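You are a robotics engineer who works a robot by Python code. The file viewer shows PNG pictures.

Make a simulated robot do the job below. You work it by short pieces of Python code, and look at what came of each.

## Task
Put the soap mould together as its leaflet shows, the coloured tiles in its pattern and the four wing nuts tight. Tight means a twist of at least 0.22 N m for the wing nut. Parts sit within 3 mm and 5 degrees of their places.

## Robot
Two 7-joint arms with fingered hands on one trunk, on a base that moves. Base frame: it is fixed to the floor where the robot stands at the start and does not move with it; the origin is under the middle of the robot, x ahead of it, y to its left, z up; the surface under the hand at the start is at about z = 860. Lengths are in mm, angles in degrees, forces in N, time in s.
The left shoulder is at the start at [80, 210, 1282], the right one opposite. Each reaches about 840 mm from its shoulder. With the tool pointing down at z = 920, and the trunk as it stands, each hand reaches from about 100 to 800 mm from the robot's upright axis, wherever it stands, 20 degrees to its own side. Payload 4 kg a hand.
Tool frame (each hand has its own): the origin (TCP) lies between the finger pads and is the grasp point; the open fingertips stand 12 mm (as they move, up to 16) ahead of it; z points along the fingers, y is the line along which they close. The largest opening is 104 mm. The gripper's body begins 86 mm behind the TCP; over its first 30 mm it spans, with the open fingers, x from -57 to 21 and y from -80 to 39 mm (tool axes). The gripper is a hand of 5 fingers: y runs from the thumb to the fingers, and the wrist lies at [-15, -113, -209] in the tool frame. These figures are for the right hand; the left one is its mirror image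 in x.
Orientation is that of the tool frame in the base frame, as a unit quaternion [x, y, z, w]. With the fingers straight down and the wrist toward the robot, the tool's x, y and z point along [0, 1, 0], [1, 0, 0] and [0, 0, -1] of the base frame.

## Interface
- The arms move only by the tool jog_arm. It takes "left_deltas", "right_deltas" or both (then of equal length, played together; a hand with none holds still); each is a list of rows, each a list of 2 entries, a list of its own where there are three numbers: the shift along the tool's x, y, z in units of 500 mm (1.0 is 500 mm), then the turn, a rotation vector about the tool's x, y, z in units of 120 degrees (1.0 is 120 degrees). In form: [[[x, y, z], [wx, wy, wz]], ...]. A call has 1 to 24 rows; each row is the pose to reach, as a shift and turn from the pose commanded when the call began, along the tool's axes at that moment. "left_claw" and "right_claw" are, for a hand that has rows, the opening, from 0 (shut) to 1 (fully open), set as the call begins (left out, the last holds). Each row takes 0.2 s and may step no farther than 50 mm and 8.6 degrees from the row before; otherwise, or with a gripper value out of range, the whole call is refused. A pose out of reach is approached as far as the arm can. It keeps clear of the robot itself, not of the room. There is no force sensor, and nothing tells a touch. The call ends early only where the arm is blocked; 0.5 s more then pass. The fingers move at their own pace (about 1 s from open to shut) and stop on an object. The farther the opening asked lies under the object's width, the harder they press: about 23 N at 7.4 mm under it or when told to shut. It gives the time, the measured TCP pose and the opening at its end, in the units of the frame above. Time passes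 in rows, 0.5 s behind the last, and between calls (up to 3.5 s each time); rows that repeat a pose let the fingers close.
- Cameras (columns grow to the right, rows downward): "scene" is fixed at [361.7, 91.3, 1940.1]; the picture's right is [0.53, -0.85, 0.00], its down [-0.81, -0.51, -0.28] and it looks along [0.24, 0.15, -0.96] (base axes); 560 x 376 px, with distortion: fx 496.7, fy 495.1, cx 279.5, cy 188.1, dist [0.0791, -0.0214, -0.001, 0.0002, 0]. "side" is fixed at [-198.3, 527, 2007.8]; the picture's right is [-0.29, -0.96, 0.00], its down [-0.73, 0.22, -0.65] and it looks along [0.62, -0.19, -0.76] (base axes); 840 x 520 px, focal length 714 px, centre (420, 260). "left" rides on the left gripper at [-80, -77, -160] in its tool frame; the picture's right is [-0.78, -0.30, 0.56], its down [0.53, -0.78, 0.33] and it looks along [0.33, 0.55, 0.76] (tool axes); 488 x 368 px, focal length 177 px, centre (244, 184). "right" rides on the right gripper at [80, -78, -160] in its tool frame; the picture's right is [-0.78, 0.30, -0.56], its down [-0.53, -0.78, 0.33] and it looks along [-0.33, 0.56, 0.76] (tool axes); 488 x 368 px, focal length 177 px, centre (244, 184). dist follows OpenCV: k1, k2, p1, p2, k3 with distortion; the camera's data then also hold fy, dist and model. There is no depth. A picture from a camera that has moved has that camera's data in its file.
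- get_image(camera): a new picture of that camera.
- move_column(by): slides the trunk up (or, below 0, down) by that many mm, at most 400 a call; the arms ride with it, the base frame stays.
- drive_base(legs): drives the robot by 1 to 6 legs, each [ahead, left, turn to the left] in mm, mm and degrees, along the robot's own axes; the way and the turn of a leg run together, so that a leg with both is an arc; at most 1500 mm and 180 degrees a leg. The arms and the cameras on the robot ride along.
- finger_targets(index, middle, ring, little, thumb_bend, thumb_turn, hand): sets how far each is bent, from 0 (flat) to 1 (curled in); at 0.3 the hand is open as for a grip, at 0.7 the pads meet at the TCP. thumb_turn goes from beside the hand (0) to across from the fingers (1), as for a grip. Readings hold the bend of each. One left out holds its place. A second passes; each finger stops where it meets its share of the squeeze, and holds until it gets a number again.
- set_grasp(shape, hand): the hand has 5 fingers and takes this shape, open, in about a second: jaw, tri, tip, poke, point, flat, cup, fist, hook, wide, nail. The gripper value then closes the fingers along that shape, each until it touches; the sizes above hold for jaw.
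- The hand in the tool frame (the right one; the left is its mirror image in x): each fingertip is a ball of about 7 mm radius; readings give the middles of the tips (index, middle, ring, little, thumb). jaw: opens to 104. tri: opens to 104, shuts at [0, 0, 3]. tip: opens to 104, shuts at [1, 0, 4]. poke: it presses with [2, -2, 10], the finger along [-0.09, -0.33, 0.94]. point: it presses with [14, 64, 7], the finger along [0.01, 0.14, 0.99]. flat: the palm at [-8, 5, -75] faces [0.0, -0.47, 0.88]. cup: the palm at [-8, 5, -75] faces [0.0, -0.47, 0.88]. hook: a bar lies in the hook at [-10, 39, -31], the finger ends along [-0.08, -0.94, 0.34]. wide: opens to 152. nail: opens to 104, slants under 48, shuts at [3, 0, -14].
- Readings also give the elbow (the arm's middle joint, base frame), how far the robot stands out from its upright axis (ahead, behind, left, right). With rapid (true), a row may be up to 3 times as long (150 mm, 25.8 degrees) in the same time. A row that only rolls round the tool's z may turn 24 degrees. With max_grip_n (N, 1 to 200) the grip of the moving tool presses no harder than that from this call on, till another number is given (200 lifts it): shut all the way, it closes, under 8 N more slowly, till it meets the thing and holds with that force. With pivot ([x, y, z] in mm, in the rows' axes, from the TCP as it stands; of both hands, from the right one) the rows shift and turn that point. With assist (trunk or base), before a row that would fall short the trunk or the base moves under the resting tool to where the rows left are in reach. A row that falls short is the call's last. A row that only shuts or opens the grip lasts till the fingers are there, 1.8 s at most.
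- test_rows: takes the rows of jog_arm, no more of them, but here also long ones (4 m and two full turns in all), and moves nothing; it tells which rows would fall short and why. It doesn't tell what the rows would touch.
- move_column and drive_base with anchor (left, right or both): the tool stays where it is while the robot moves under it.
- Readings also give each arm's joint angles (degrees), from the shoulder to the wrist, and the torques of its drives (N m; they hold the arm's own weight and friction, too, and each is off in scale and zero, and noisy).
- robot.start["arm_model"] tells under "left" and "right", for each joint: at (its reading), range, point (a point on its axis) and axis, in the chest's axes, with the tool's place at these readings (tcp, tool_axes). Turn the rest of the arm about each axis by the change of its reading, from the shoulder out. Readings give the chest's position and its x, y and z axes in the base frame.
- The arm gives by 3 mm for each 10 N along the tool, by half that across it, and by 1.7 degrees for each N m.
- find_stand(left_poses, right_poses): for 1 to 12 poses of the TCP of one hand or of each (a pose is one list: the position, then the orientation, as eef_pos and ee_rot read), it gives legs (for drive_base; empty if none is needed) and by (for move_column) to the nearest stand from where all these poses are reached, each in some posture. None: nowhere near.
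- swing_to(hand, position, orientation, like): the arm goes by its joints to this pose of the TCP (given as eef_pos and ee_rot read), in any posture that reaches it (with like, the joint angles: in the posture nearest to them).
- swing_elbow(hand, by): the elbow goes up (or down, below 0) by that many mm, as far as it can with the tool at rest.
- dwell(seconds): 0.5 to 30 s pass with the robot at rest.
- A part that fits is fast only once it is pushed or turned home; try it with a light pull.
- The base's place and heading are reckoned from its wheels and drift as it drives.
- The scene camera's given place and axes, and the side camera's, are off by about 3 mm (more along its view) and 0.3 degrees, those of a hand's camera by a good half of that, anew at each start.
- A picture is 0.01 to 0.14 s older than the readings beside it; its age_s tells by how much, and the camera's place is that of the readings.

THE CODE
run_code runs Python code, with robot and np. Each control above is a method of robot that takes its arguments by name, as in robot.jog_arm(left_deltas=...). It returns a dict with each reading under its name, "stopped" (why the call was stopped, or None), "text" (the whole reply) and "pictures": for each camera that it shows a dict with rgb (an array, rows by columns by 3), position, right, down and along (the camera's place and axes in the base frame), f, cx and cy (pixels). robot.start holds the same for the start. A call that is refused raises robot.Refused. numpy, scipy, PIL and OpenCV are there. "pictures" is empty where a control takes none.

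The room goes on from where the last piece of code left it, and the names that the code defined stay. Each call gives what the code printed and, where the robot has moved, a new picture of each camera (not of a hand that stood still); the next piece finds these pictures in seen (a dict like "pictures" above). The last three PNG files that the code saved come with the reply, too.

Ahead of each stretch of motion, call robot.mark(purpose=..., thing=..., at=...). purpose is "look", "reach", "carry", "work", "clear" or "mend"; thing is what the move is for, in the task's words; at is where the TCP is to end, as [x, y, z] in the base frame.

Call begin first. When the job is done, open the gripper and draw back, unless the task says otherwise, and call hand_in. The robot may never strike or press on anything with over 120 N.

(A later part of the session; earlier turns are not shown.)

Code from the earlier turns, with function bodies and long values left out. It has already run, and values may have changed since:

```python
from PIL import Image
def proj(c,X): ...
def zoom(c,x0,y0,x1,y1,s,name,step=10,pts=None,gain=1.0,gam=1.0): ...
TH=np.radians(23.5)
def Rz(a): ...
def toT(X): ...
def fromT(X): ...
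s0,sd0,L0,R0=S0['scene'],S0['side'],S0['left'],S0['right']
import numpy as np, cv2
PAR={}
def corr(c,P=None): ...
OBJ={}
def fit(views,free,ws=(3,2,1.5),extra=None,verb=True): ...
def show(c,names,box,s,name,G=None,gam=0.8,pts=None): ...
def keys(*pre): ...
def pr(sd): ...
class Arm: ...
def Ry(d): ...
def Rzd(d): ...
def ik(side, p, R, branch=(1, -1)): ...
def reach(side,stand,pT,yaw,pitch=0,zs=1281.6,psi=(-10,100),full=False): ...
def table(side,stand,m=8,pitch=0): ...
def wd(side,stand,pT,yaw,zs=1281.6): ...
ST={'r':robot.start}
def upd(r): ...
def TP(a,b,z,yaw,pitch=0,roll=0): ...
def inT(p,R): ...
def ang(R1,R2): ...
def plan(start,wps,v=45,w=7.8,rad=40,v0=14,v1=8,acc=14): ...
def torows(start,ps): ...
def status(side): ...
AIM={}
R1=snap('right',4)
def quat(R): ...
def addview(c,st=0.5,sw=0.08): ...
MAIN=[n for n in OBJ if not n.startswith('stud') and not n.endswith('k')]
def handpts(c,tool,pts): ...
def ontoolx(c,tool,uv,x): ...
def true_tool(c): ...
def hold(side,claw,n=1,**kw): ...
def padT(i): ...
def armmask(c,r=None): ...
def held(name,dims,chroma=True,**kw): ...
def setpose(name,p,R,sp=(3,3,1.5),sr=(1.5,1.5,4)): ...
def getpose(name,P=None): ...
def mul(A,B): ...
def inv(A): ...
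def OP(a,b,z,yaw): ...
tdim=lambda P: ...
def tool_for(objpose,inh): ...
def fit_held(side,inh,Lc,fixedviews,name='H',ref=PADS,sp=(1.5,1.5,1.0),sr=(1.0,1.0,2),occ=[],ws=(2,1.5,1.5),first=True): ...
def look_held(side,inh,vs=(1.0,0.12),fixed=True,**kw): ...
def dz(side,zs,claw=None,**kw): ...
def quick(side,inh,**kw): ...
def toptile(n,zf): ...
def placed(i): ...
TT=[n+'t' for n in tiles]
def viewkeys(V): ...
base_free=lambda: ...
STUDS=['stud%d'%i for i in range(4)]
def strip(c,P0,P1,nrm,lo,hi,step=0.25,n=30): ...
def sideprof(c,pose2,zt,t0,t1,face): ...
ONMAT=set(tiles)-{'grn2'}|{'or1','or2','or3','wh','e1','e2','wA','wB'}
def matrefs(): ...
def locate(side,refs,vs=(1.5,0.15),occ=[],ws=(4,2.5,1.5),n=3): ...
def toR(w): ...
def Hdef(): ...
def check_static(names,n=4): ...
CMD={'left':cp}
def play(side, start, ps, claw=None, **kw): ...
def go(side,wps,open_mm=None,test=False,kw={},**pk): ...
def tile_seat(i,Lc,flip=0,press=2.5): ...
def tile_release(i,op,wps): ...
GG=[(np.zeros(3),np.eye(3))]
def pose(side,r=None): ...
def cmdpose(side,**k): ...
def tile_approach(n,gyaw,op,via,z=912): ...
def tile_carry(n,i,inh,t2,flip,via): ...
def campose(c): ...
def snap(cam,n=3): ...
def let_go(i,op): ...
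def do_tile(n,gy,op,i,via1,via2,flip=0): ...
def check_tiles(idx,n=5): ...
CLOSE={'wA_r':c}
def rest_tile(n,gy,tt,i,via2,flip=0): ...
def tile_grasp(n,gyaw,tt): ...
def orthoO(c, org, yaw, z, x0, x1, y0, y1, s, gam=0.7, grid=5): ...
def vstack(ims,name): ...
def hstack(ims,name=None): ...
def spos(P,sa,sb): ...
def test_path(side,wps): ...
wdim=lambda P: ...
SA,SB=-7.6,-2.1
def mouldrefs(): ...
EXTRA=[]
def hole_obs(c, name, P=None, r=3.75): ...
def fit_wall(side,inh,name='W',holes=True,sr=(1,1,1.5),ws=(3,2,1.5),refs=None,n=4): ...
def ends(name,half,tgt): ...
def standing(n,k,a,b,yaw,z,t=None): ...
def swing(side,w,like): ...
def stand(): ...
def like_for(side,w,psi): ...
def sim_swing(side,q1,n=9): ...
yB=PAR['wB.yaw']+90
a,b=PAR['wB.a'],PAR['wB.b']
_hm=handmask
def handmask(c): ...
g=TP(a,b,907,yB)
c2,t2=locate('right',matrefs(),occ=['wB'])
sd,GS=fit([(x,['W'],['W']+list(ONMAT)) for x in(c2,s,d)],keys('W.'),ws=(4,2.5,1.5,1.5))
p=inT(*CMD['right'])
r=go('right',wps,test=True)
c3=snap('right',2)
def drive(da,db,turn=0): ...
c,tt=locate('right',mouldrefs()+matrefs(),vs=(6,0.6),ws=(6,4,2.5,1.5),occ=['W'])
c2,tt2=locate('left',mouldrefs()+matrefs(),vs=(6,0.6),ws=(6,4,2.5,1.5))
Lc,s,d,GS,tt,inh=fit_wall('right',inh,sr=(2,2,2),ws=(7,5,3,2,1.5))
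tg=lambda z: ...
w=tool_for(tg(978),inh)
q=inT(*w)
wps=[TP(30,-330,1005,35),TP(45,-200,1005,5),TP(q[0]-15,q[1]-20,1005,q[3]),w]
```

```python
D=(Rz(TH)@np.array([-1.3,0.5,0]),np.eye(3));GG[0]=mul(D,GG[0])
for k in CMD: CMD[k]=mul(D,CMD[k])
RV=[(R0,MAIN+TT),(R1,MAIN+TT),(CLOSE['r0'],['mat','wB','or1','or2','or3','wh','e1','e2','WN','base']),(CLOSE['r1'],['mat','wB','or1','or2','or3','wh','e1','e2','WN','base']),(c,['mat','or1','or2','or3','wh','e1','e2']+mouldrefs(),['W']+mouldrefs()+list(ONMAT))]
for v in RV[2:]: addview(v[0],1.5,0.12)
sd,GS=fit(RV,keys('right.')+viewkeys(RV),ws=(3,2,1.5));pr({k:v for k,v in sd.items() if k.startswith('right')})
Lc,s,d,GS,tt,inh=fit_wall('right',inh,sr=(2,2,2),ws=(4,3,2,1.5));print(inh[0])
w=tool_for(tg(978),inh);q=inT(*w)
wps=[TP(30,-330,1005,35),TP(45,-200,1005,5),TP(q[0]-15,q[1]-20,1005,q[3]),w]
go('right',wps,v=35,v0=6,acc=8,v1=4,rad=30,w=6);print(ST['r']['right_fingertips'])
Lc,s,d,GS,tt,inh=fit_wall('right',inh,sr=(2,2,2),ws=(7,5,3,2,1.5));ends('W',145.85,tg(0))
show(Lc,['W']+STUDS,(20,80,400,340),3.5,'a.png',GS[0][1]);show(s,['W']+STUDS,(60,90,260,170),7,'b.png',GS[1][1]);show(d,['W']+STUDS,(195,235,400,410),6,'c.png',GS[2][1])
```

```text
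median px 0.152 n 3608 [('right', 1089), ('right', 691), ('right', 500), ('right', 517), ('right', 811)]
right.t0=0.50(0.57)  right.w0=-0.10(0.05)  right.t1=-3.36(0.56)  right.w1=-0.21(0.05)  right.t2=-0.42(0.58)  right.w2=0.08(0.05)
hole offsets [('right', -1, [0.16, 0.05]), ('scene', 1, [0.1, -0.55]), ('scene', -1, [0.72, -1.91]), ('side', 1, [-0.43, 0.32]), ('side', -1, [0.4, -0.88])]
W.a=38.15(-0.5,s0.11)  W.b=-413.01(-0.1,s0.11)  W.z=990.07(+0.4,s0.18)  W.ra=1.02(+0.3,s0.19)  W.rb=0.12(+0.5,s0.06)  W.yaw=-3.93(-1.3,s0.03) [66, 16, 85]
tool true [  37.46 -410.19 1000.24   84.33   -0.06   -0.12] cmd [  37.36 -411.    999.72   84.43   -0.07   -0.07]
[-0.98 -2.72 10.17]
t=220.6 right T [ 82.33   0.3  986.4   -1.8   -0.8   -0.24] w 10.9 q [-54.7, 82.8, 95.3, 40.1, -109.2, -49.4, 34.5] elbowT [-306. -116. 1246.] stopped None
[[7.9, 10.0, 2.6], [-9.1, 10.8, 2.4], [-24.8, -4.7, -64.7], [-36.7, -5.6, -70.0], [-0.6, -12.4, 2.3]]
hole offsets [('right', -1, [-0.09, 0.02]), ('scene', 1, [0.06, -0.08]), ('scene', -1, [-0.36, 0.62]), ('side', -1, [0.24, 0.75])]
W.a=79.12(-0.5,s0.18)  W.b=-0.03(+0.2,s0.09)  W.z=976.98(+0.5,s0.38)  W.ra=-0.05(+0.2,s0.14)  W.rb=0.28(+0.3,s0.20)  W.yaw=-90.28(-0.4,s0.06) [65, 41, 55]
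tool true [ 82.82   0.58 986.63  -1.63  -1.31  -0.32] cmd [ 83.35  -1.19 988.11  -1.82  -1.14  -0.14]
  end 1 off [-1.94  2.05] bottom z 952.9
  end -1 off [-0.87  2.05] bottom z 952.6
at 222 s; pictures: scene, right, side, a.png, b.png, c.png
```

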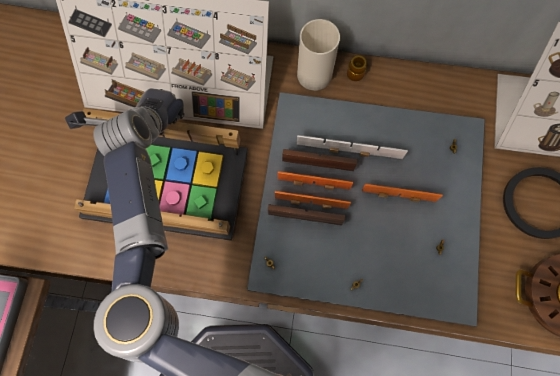

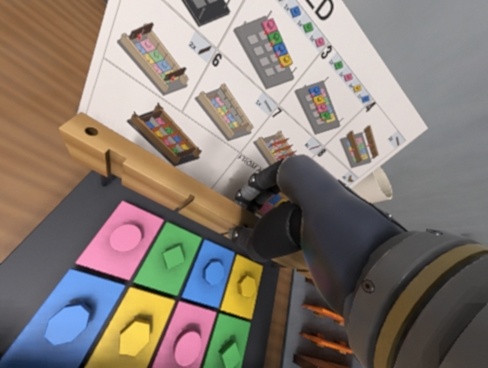

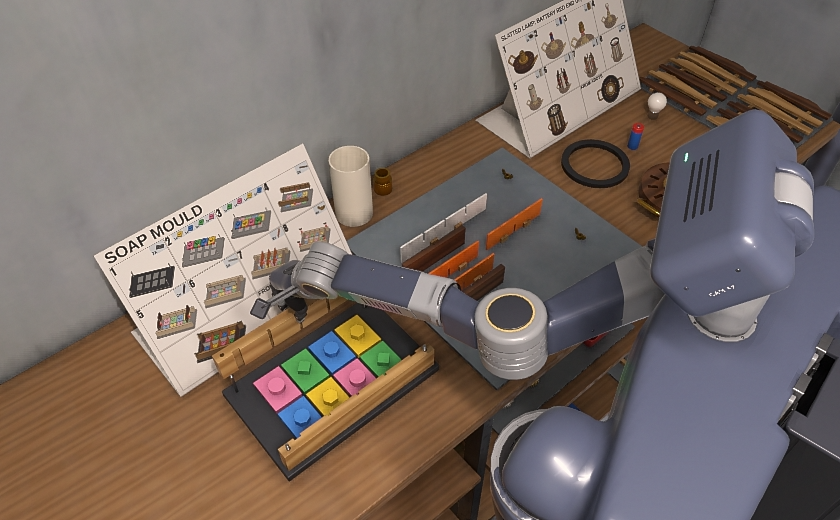

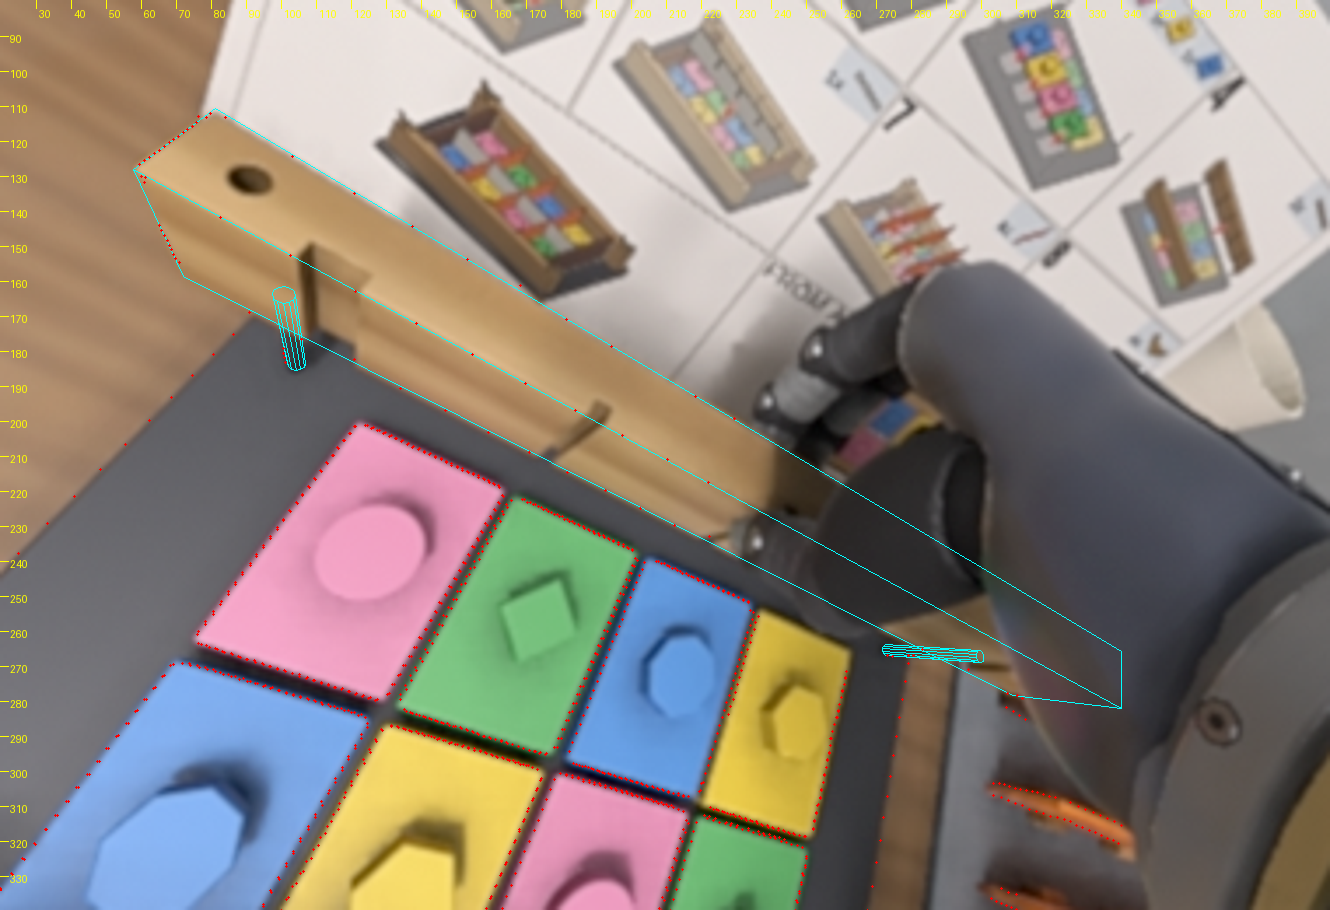

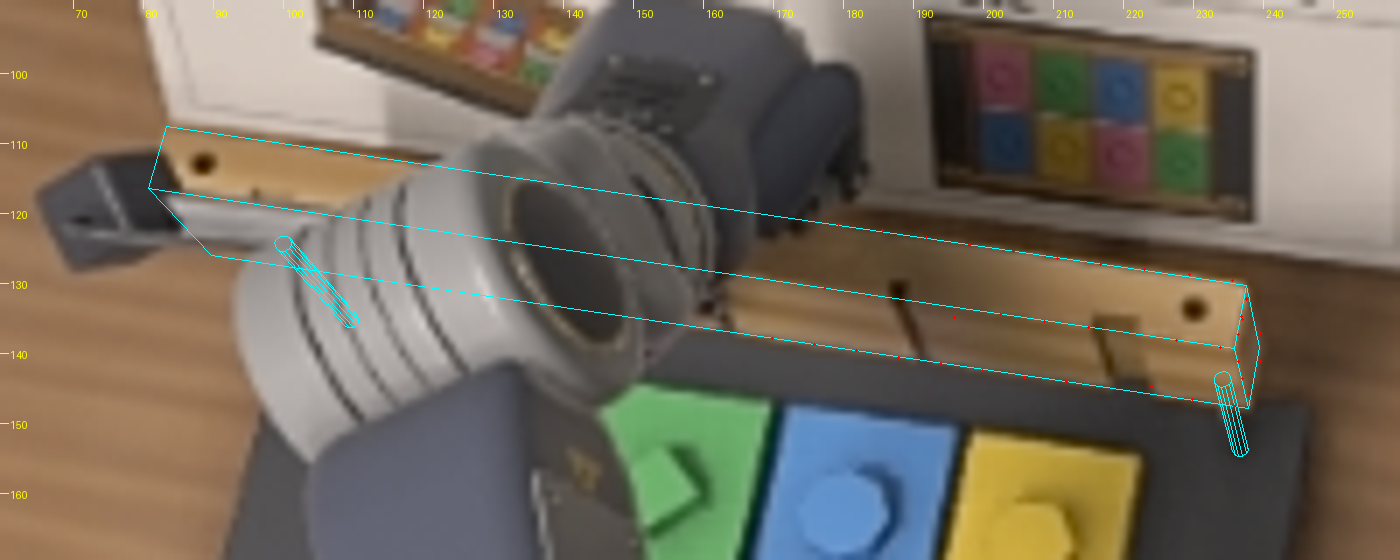

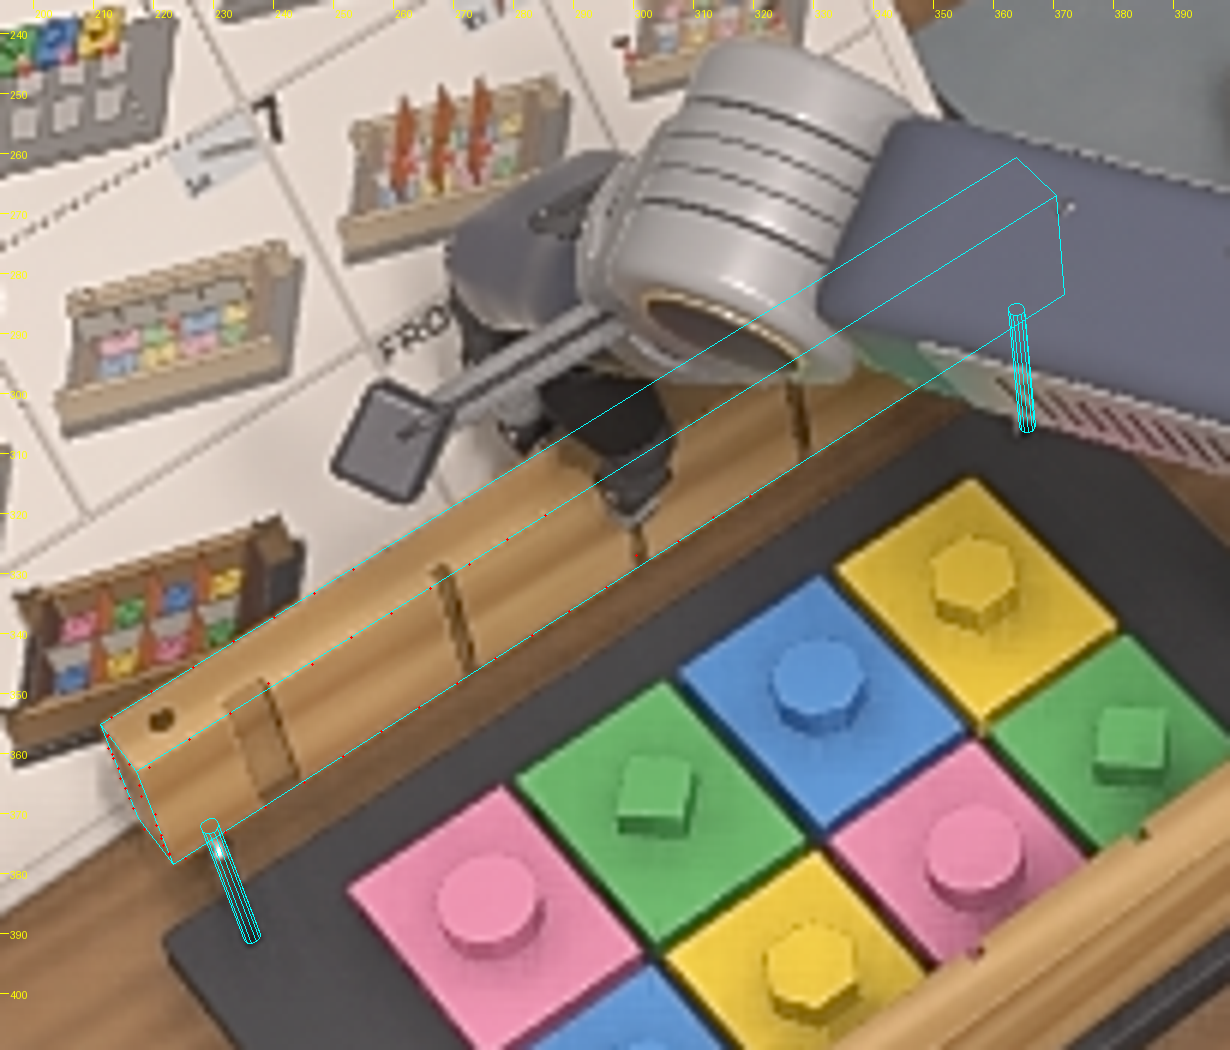

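```python
def end_err(name,half,tgt):
    p,R=getpose(name);h=OBJ[name]['f'](PAR);hh=np.linalg.norm(h[4]-h[0]);o=[]
    for s_ in(1,-1):
        e=toT(p+R@[s_*half,0,-hh/2]);t_=toT(tgt[0]+tgt[1]@[s_*half,0,0]);o.append([*(e[:2]-t_[:2]),e[2]])
    return np.array(o)
Lc,s,d,GS,tt,inh=fit_wall('right',inh,sr=(2,2,2),ws=(5,3,2,1.5));ends('W',145.85,tg(0))
play('right',tt,plan(tt,[tool_for(tg(970.5),inh)],v=4,v0=4,v1=2,w=1))
Lc,s,d,GS,tt,inh=fit_wall('right',inh,ws=(4,2,1.5));ends('W',145.85,tg(0))
E=end_err('W',145.85,tg(0))
if np.abs(E[:,:2]).max()<2 and E[:,2].min()>944:
    w1=tool_for(tg(968.5),inh);w2=tool_for(tg(960),inh)
    play('right',tt,[w1]+plan(w1,[w2],v=2.5,v0=2,v1=2.5));status('right');print(ST['r']['right_joint torques'])
    Lc,s,d,GS,tt,inh=fit_wall('right',inh,sr=(2,2,1.5),ws=(6,4,2,1.5));ends('W',145.85,tg(0))
show(Lc,['W']+STUDS,(20,80,400,340),3,'a.png',GS[0][1]);show(s,['W']+STUDS,(60,90,260,170),6,'b.png',GS[1][1])
```

```text
hole offsets [('right', -1, [-0.03, 0.0]), ('scene', 1, [0.2, -0.39]), ('scene', -1, [-0.49, 0.28]), ('side', -1, [0.41, 0.81])]
W.a=79.37(+0.2,s0.17)  W.b=0.26(-0.0,s0.09)  W.z=977.17(-0.1,s0.37)  W.ra=-0.01(+0.1,s0.13)  W.rb=0.19(+0.0,s0.20)  W.yaw=-90.30(-0.0,s0.06) [64, 41, 55]
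tool true [ 83.04   0.79 987.06  -1.64  -1.27  -0.35] cmd [ 83.35  -1.19 988.11  -1.82  -1.14  -0.14]
  end 1 off [-1.7   2.35] bottom z 953.0
  end -1 off [-0.53  2.35] bottom z 952.9
hole offsets [('right', -1, [0.02, -0.01]), ('scene', 1, [0.18, -0.22]), ('side', -1, [0.42, 0.65])]
W.a=80.36(-0.0,s0.18)  W.b=-2.40(+0.7,s0.09)  W.z=970.78(+0.0,s0.39)  W.ra=0.18(+0.3,s0.14)  W.rb=-0.31(-0.4,s0.20)  W.yaw=-89.89(+0.4,s0.06) [66, 41, 57]
tool true [ 84.23  -2.61 980.71  -1.64  -1.31  -0.35] cmd [ 84.35  -3.53 981.46  -1.59  -0.95  -0.13]
  end 1 off [ 0.56 -0.22] bottom z 946.1
  end -1 off [-0.38 -0.23] bottom z 947.0
t=233.0 right T [ 85.21  -4.88 970.3   -1.9   -1.37  -0.19] w 11.2 q [-53.4, 81.0, 95.1, 38.3, -108.5, -48.8, 35.2] elbowT [-301. -122. 1240.] stopped None
[-0.98, 14.59, -5.66, 0.21, -0.27, 0.99, -0.1]
hole offsets [('right', -1, [0.04, -0.11]), ('scene', 1, [0.35, -0.14]), ('side', -1, [0.23, 1.69])]
W.a=81.13(+0.7,s0.18)  W.b=-1.68(+0.6,s0.10)  W.z=959.44(-0.5,s0.40)  W.ra=0.57(+0.6,s0.14)  W.rb=1.15(+1.1,s0.21)  W.yaw=-89.77(+0.1,s0.06) [67, 39, 56]
tool true [ 84.78  -2.68 969.84  -1.66  -1.93  -0.38] cmd [ 84.44  -3.21 970.66  -1.78  -1.26  -0.31]
  end 1 off [0.99 0.67] bottom z 933.8
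  end -1 off [-0.5   0.66] bottom z 936.7
at 234 s; pictures: scene, right, side, a.png, b.png
```

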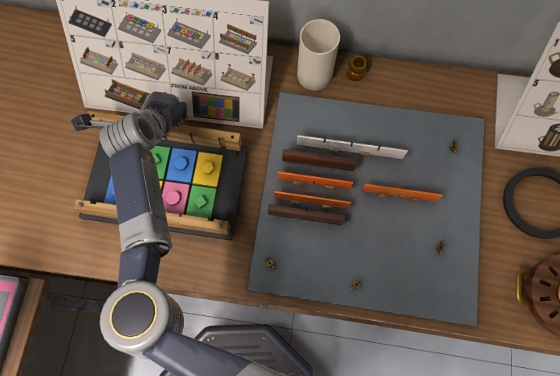

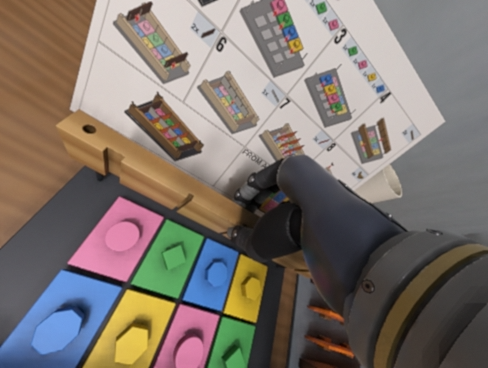

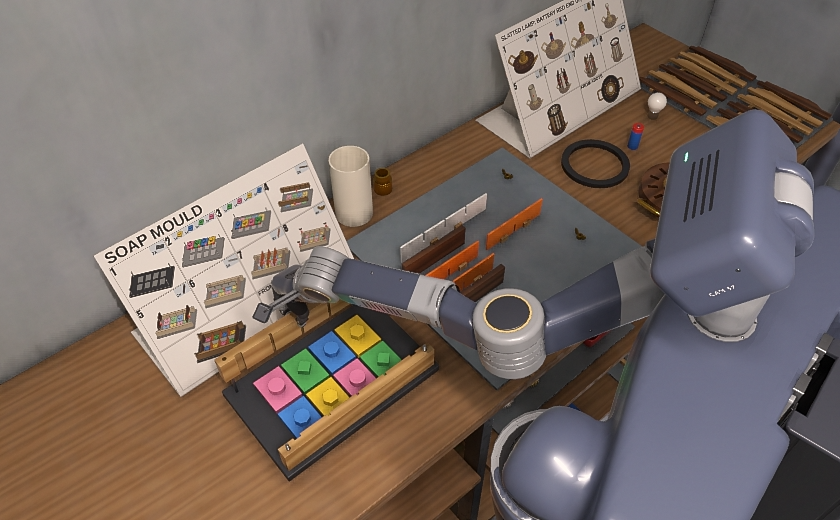

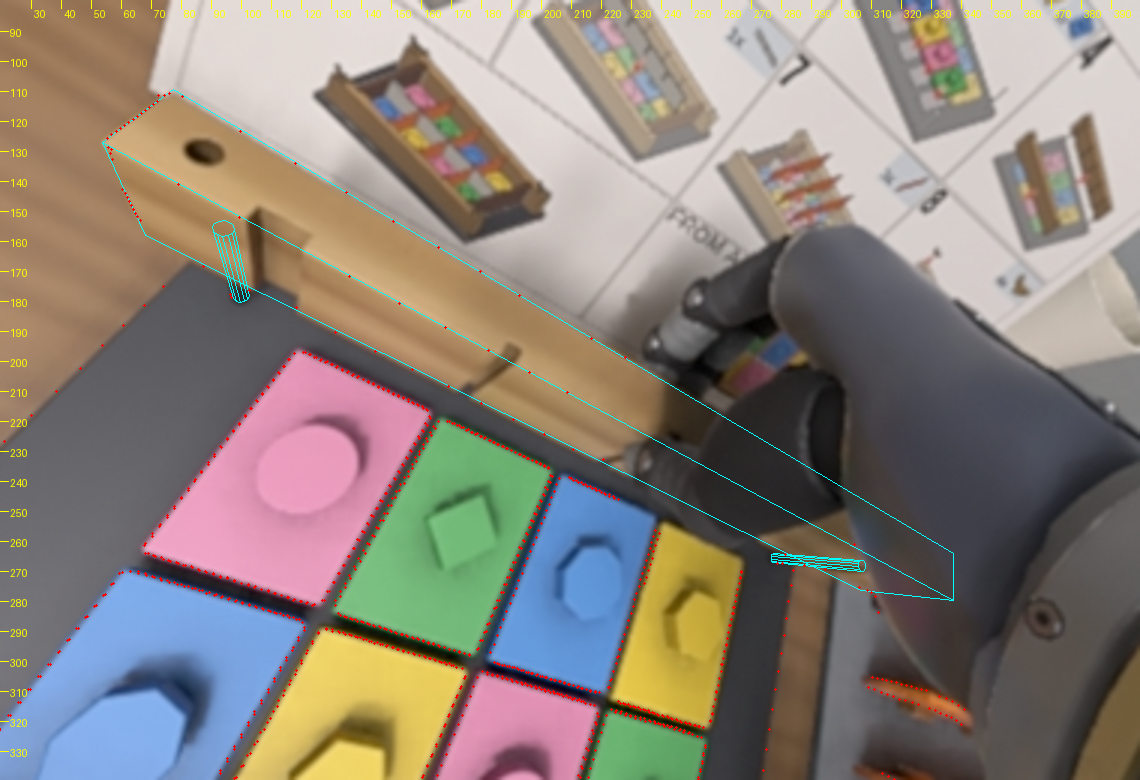

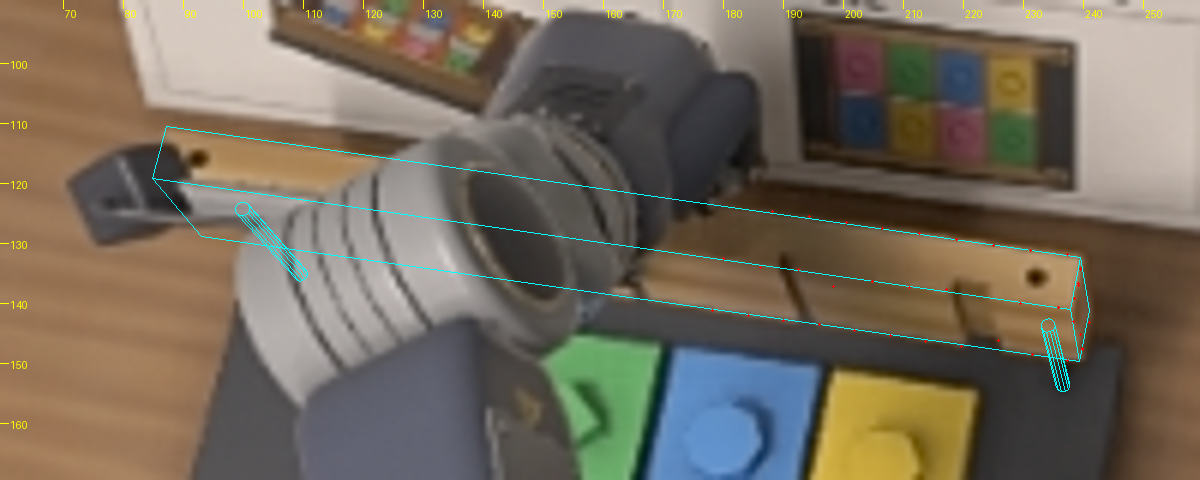

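```python
import inspect
Lc,s,d,GS,tt,inh=fit_wall('right',inh,'W',False)
print(inT(*tt), getpose('W'))
print({k:round(v,2) for k,v in PAR.items() if k.startswith('W.')})
```

```text
W.a=80.84(+0.1,s0.19)  W.b=-1.45(+0.1,s0.11)  W.z=959.61(+0.2,s0.44)  W.ra=0.42(+0.0,s0.18)  W.rb=0.66(-0.2,s0.24)  W.yaw=-90.26(-0.5,s0.07) [66, 40, 57]
tool true [ 84.43  -2.51 969.82  -1.61  -1.71  -0.52] cmd [ 84.44  -3.21 970.66  -1.78  -1.26  -0.31]
[ 84.43  -2.51 969.82  -1.61  -1.71  -0.52] (array([580.99, 514.73, 959.61]), array([[ 0.39,  0.92,  0.01],
       [-0.92,  0.39, -0.  ],
       [-0.01, -0.01,  1.  ]]))
{'W.a': 80.84, 'W.b': -1.45, 'W.z': 959.61, 'W.ra': 0.42, 'W.rb': 0.66, 'W.yaw': -90.26}
at 238 s; pictures: none, as the robot has not moved
```

```python
Lc,s,d,GS,tt,inh=fit_wall('right',inh,'W',False)
w2=tool_for(OP(SA+88+0.3,SB+0.2,902.8,-90.07),inh);print(inT(*w2))
robot.mark(purpose='carry',thing='far long wall',at=[float(x) for x in w2[0]])
r=play('right',tt,plan(tt,[w2],v=8,v0=5,v1=2.5,acc=2.5))
print(r['stopped'] if r else None)
Lc,s,d,GS,tt,inh=fit_wall('right',inh,'W',False)
```

```text
W.a=80.82(+0.1,s0.19)  W.b=-1.45(-0.0,s0.11)  W.z=959.67(+0.0,s0.44)  W.ra=0.44(+0.0,s0.18)  W.rb=0.66(+0.1,s0.24)  W.yaw=-90.26(-0.0,s0.07) [67, 39, 57]
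tool true [ 84.43  -2.5  969.82  -1.61  -1.7   -0.52] cmd [ 84.44  -3.21 970.66  -1.78  -1.26  -0.31]
[ 84.2   -2.86 913.    -1.43  -1.04  -0.96]
None
W.a=81.04(+0.1,s0.21)  W.b=-1.90(-0.4,s0.12)  W.z=905.17(-0.2,s0.50)  W.ra=0.20(+0.3,s0.20)  W.rb=0.15(+0.7,s0.27)  W.yaw=-89.91(+0.2,s0.07) [58, 29, 39]
tool true [ 84.32  -2.44 915.52  -1.5   -0.44  -1.02] cmd [ 84.21  -3.56 913.84  -1.6   -0.6   -0.75]
at 245 s; pictures: scene, right, side
```

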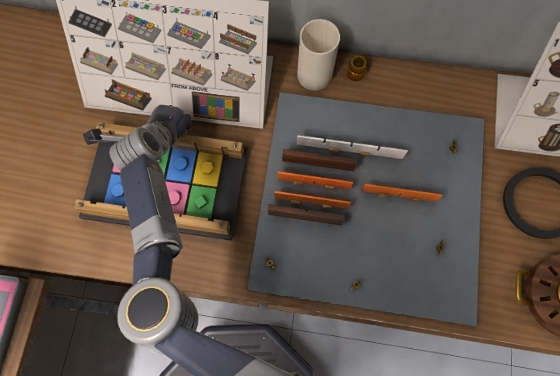

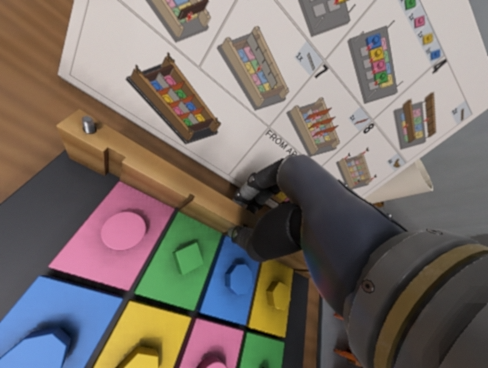

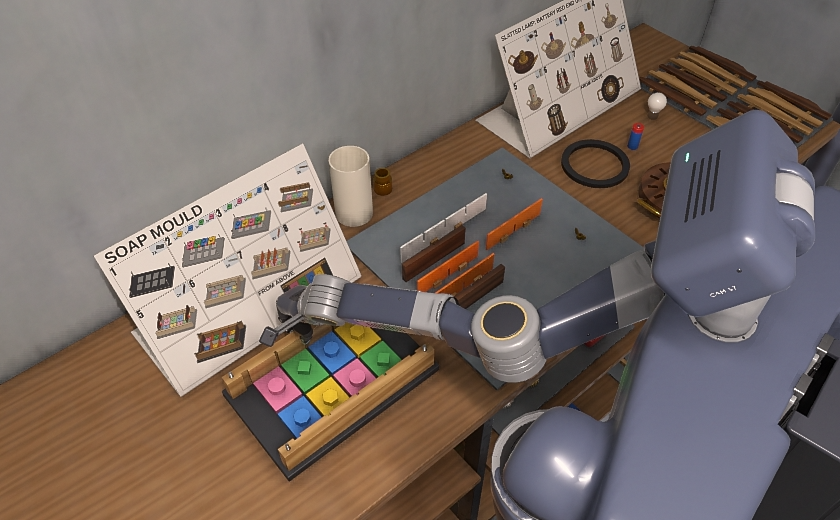

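```python
print(matrefs(),mouldrefs(),ONMAT,EXTRA)
for n in ['e1','e2','wh','or1','or2','or3']: print(n,{k:round(PAR[k],2) for k in keys(n+'.')})
print({k:round(PAR[k],2) for k in PAR if k.split('.')[0] in('end','or','wall')})
print(OBJ['e1'],OBJ['W'])
```

```text
['mat', 'e1', 'or3', 'or2', 'wh', 'e2', 'or1'] ['base', 'T1', 'T2', 'T0', 'T3', 'T4', 'T5', 'T6', 'T7', 'T1t', 'T2t', 'T0t', 'T3t', 'T4t', 'T5t', 'T6t', 'T7t', 'stud0', 'stud1', 'stud2', 'stud3', 'WN'] {'e1', 'or3', 'or2', 'wh', 'e2', 'or1'} ['WN']
e1 {'e1.a': 88.04, 'e1.b': -333.32, 'e1.yaw': 90.06}
e2 {'e2.a': -40.57, 'e2.b': -321.14, 'e2.yaw': 89.91}
wh {'wh.l': 242.3, 'wh.h': 47.37, 'wh.a': 129.22, 'wh.b': -399.63, 'wh.yaw': 89.94}
or1 {'or1.a': 40.01, 'or1.b': -330.04, 'or1.yaw': 90.0}
or2 {'or2.a': -4.81, 'or2.b': -330.05, 'or2.yaw': 90.1}
or3 {'or3.a': 39.74, 'or3.b': -519.61, 'or3.yaw': 89.97}
{'or.l': 162.75, 'or.t': 3.88, 'or.h': 46.89, 'end.l': 162.79, 'end.t': 11.87, 'end.h': 48.38, 'wall.l': 319, 'wall.t': 20, 'wall.h': 48.4}
{'f': <function <lambda> at 0x7f60bf515da0>, 'chroma': False} {'f': <function held.<locals>.f at 0x7f60bf43c9a0>, 'chroma': False, 'mode': 'all', 'gmin': 9, 'wmax': 30}
at 245 s; pictures: none, as the robot has not moved
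```

```python
standing('WF','wall',81.04,-1.9,90.05,881);EXTRA.append('WF')
c0=inT(*CMD['right'])
wps=[TP(c0[0],c0[1],985,-1),TP(88,-333.3,985,0),TP(88,-333.3,938,0)]
r=go('right',wps,test=True)
assert 'every row' in r['text']
robot.mark(purpose='clear',thing='far long wall',at=[float(x) for x in wps[0][0]])
hold('right',34)
robot.mark(purpose='reach',thing='end wall',at=[float(x) for x in TP(88,-333.3,908,0)[0]])
ps=plan(CMD['right'],wps)
k=next(i for i,p in enumerate(ps) if toT(p[0])[1]<-30)
print(len(ps),k)
r=play('right',CMD['right'],ps,None);status('right')
c,tt=locate('right',matrefs())
print([ (k,np.round(v,1)) for k,v in ST['r'].items() if 'right' in k and ('finger' in k or 'open' in k)])
```

```text
12 rows: every row is in reach
12 2
t=251.9 right T [  89.43 -332.97  937.6    -0.34    0.      0.  ] w 34.3 q [-36.3, 89.0, 116.8, 84.9, -54.6, -38.6, -62.6] elbowT [-221. -172. 1284.] stopped None
median px 0.137 n 235 [('right', 235)]
true [  88.51 -331.74  937.28   -0.25   -0.11    0.27] true-read [-0.97  0.04 -0.21 -0.02 -0.03  0.34] sd [0.37 0.27 0.21]
[('right_fingertips', array([[  9.1,  22.8,   4.2],
       [ -8.5,  23.6,   3.5],
       [-24.4,  -6.9, -54.5],
       [-35.5,  -7.6, -62. ],
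       [  0.2, -24.3,   3. ]]))]
at 252 s; pictures: scene, right, side
```

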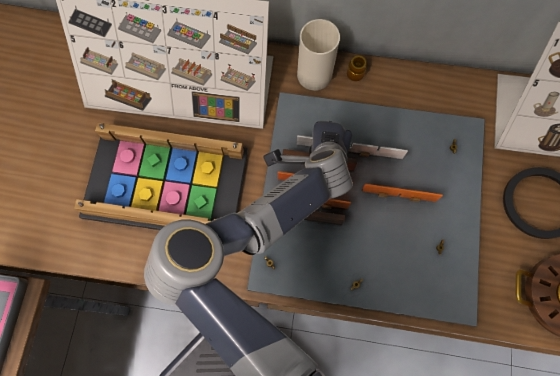

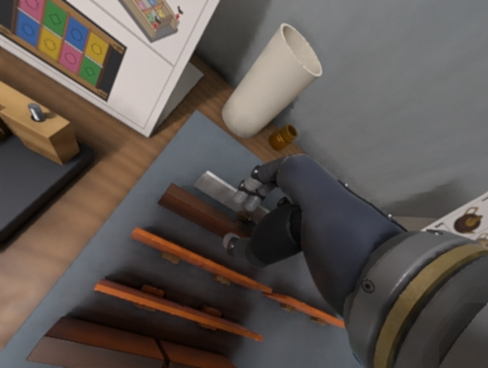

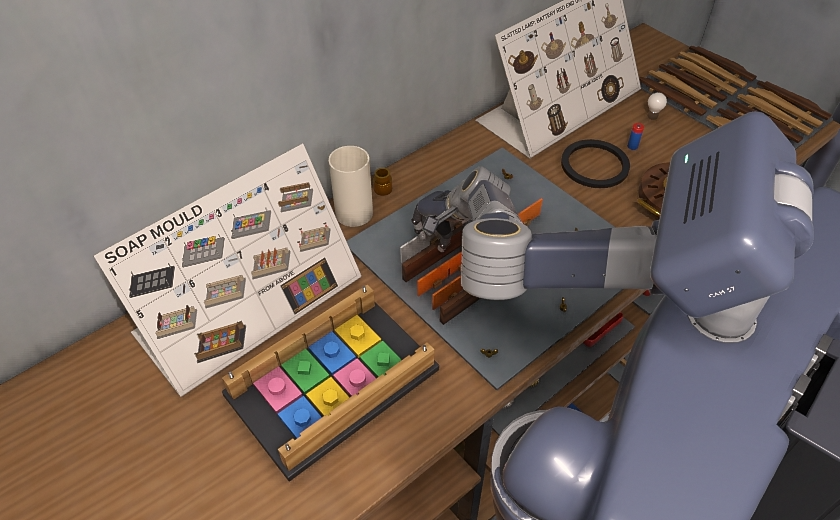

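```python
s,d=check_static(['WN','WF'])
print({k:round(PAR[k],2) for k in keys('WN.','WF.')})
c,tt=locate('right',matrefs())
w=TP(PAR['e1.a'],PAR['e1.b'],908.5,PAR['e1.yaw']-90)
r=play('right',tt,plan(tt,[w],v=10,v0=5,v1=4,acc=4),22/104);status('right')
c,tt=locate('right',matrefs())
im=Image.fromarray(c['rgb']).crop((140,110,380,300)).resize((960,760),Image.LANCZOS);im.save('a.png')
```

```text
median px 0.09 n 328 [('scene', 131), ('side', 197)]
WN [0.17, 0.16, 0.04] [np.float64(0.12), np.float64(0.12), np.float64(0.06)]
WF [-1.1, -0.33, -0.07] [np.float64(0.13), np.float64(0.12), np.float64(0.07)]
{'WN.a': -96.08, 'WN.b': -2.43, 'WN.yaw': 89.99, 'WN.z': 881.05, 'WF.a': 79.94, 'WF.b': -2.23, 'WF.yaw': 89.98, 'WF.z': 881.0}
median px 0.14 n 236 [('right', 236)]
true [  88.49 -331.85  937.33   -0.25   -0.09    0.24] true-read [-0.96  0.05 -0.17 -0.02 -0.01  0.31] sd [0.38 0.27 0.21]
t=258.0 right T [  88.42 -335.04  908.7     0.17   -0.03   -0.16] w 23.0 q [-35.5, 84.5, 117.5, 82.4, -49.8, -38.1, -64.7] elbowT [-216. -173. 1261.] stopped None
median px 0.097 n 174 [('right', 174)]
true [  88.13 -334.    909.01    0.23   -0.03    0.03] true-read [ 0.83  0.27 -1.05  0.03  0.07  0.03] sd [0.38 0.29 0.21]
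at 258 s; pictures: scene, right, side, a.png
```

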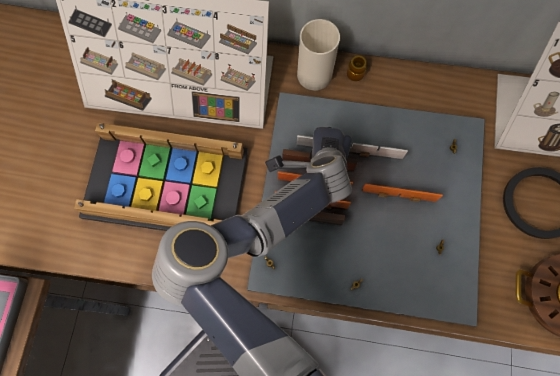

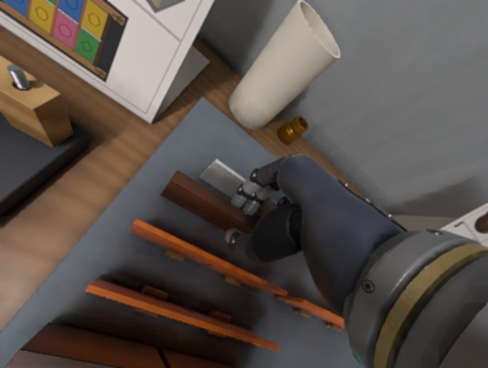

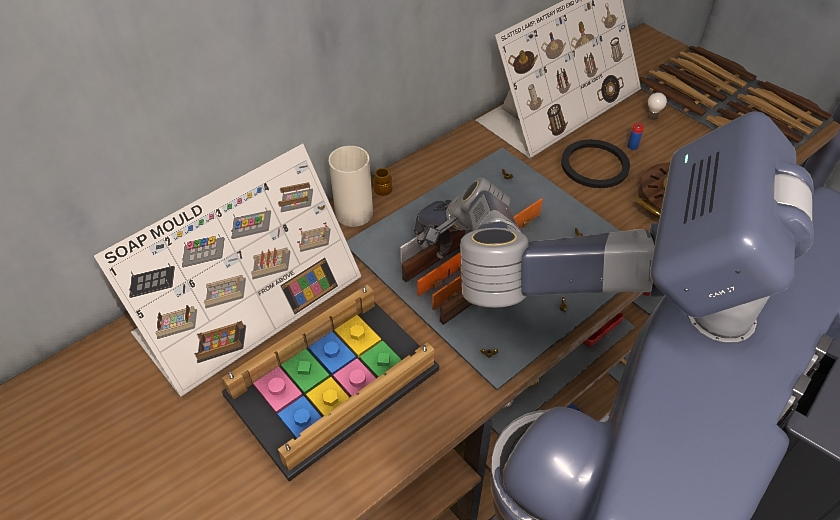

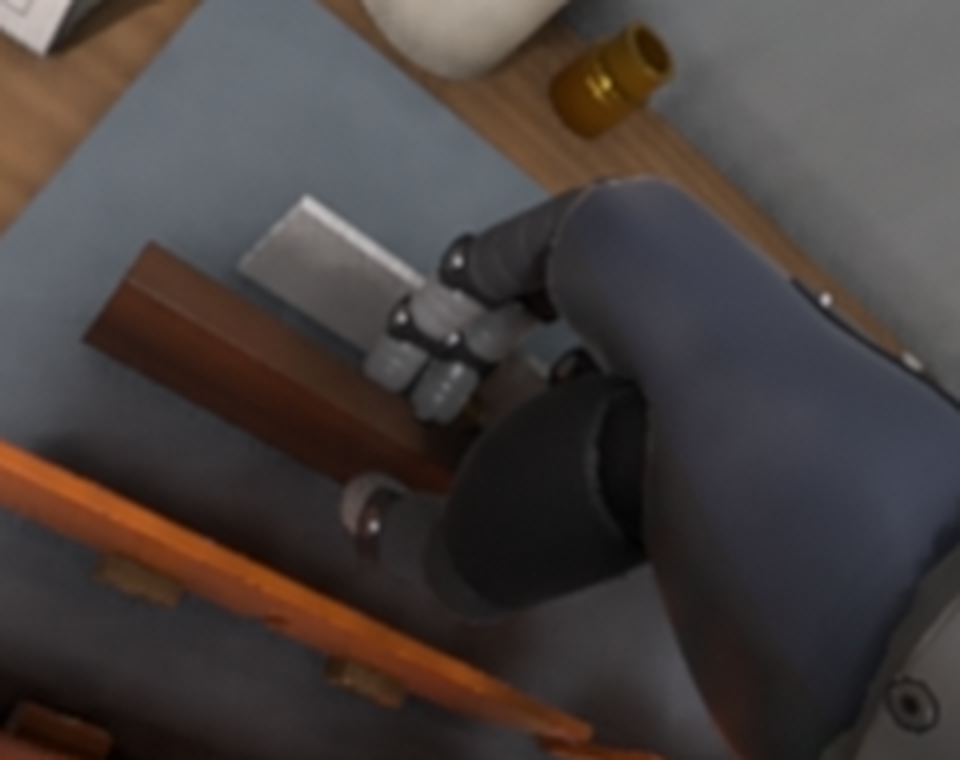

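```python
hold('right',0);status('right')
print(ST['r']['right_fingertips'])
c,tt=locate('right',[n for n in matrefs() if n!='e1'],occ=['e1'])
held('E',lambda P:(P['end.l'],P['end.t'],P['end.h']),chroma=False,mode='all',gmin=9,wmax=30)
inh=mul(inv(tt),OP(PAR['e1.a'],PAR['e1.b'],870.3+PAR['end.h']/2,PAR['e1.yaw']))
print(inh)
SAw=(PAR['WN.a']+PAR['WF.a'])/2;SBw=(PAR['WN.b']+PAR['WF.b'])/2;print(SAw,SBw)
zc=881+PAR['end.h']/2
wt=tool_for(OP(SAw,SBw-124,zc+48.4+12,180),inh);print(inT(*wt))
c0=inT(*CMD['right'])
wps=[TP(c0[0],c0[1],995,c0[3]),TP(*inT(*wt)[:2],1000,90),wt]
r=go('right',wps,test=True)
```

```text
t=261.5 right T [  88.51 -335.08  909.      0.17    0.06   -0.1 ] w 8.1 q [-35.5, 84.5, 117.5, 82.4, -49.8, -38.1, -64.6] elbowT [-216. -173. 1261.] stopped None
[[8.6, 9.0, 3.4], [-9.1, 9.1, 4.7], [-24.4, -6.9, -54.5], [-36.0, -7.7, -62.1], [0.2, -14.8, 3.3]]
median px 0.089 n 142 [('right', 142)]
true [  88.08 -334.28  909.08    0.16   -0.05    0.05] true-read [ 0.84  0.01 -0.66 -0.04  0.07  0.06] sd [0.41 0.29 0.24]
(array([ 0.95, -0.03, 14.59]), array([[ 1.,  0.,  0.],
       [ 0., -1., -0.],
       [ 0.,  0., -1.]]))
-8.069417030826742 -2.3326139663808902
[  -7.11 -126.29  980.18   90.1    -0.05   -0.05]
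16 rows: every row is in reach
at 262 s; pictures: scene, right, side
```

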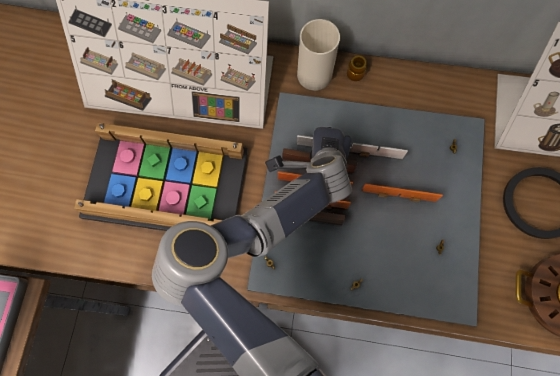

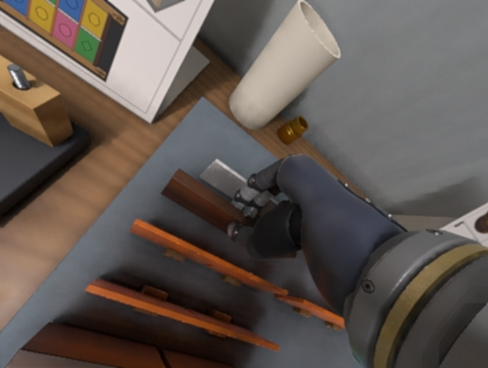

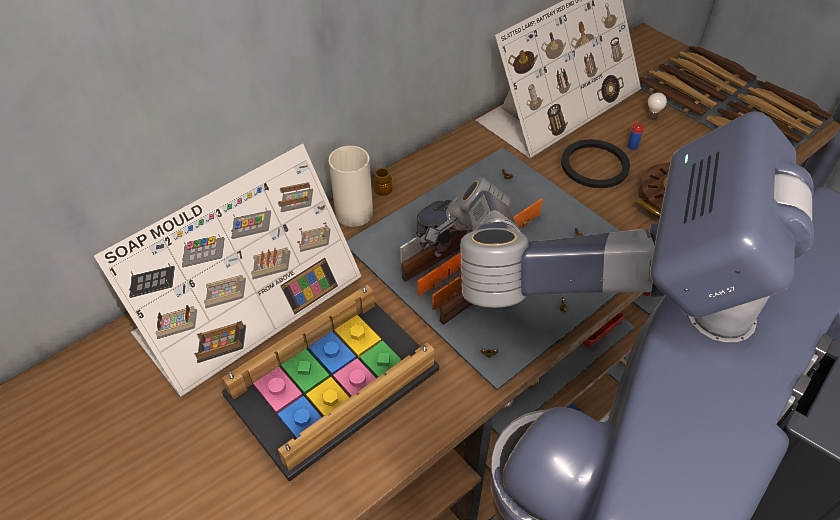

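```python
inh=(inh[0]+[0,-2.9,0],inh[1])
wt=tool_for(OP(SAw,SBw-124,zc+48.4+12,180),inh)
robot.mark(purpose='carry',thing='end wall',at=[float(x) for x in tool_for(OP(SAw,SBw-124,zc,180),inh)[0]])
wps=[TP(c0[0],c0[1],1003,c0[3]),TP(*inT(*wt)[:2],1003,90),wt]
r=go('right',wps,v0=8,v1=5,rad=30)
ONMAT.discard('e1')
Lc,s,d,GS,tt,inh=fit_wall('right',inh,'E',False,sr=(2,2,2),ws=(5,3,2,1.5))
print(inh[0]);tgE=OP(SAw,SBw-124,zc,180);ends('E',81.4,tgE)
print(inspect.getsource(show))
```

```text
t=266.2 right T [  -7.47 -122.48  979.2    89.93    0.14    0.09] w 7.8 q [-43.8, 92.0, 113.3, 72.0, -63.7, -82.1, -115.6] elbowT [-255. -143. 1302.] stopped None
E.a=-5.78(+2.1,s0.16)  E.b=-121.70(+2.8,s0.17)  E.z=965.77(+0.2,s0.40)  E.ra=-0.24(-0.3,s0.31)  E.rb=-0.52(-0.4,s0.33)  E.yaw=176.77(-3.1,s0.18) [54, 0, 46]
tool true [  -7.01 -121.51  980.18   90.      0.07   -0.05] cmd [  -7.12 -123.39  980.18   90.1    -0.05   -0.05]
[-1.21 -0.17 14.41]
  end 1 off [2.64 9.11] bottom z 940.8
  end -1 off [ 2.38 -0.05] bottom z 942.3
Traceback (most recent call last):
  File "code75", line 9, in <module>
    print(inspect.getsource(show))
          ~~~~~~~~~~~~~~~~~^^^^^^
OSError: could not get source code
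at 268 s; pictures: scene, right, side
```

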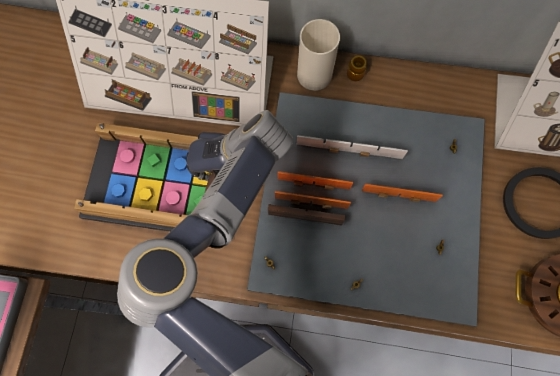

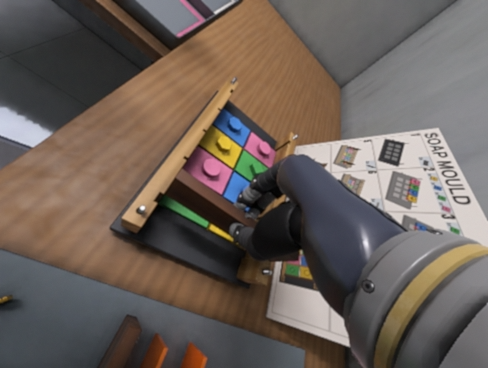

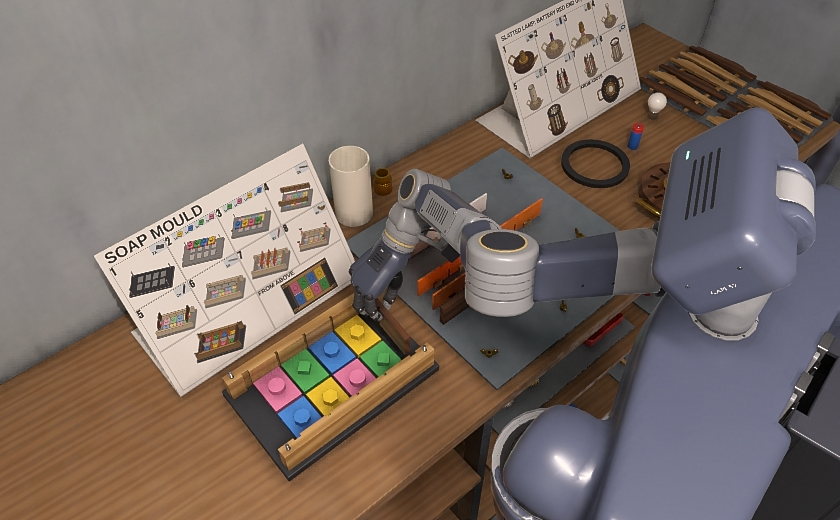

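```python
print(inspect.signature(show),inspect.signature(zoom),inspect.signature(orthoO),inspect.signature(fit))
print(ST['r']['right_fingertips'])
def boxdraw(c,names,box,sc=6,col=(0,255,0),extra=[]):
    from PIL import ImageDraw
    im=Image.fromarray(c['rgb']).crop(box);im=im.resize((im.width*sc,im.height*sc),Image.BICUBIC);raw=im.copy();dr=ImageDraw.Draw(im);cc=corr(c,PAR)
    def px(p): 
        u=proj(cc,p)[0];return ((u[0]+0.5-box[0])*sc,(u[1]+0.5-box[1])*sc)
    for n in names:
        V=OBJ[n]['f'](PAR);m=len(V)//2
        for i in range(m):
            for a_,b_ in((i,(i+1)%m),(m+i,m+(i+1)%m),(i,m+i)):
                pts=[px(V[a_]+(V[b_]-V[a_])*t) for t in np.linspace(0,1,8)];dr.line(pts,fill=col,width=1)
    for p in extra:
        u=px(p);dr.ellipse([u[0]-2,u[1]-2,u[0]+2,u[1]+2],fill=(255,0,0))
    return raw,im
def gam(im,g=0.6): return Image.fromarray((255*(np.array(im)/255.)**g).astype(np.uint8))
def side2(a,b):
    o=Image.new('RGB',(a.width+b.width,max(a.height,b.height)));o.paste(a,(0,0));o.paste(b,(a.width,0));return o
a,b=boxdraw(Lc,['E'],(130,140,290,290),5);side2(gam(a),gam(b)).save('a.png')
a,b=boxdraw(d,['E'],(335,270,445,380),7);side2(gam(a),gam(b)).save('b.png')
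```

```text
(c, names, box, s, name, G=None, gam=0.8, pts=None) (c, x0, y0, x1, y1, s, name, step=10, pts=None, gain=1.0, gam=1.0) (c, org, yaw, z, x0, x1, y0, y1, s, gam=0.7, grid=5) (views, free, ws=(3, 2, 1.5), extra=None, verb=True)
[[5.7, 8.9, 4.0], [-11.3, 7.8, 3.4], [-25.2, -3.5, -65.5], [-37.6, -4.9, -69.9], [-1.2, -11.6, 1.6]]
at 268 s; pictures: a.png, b.png
```

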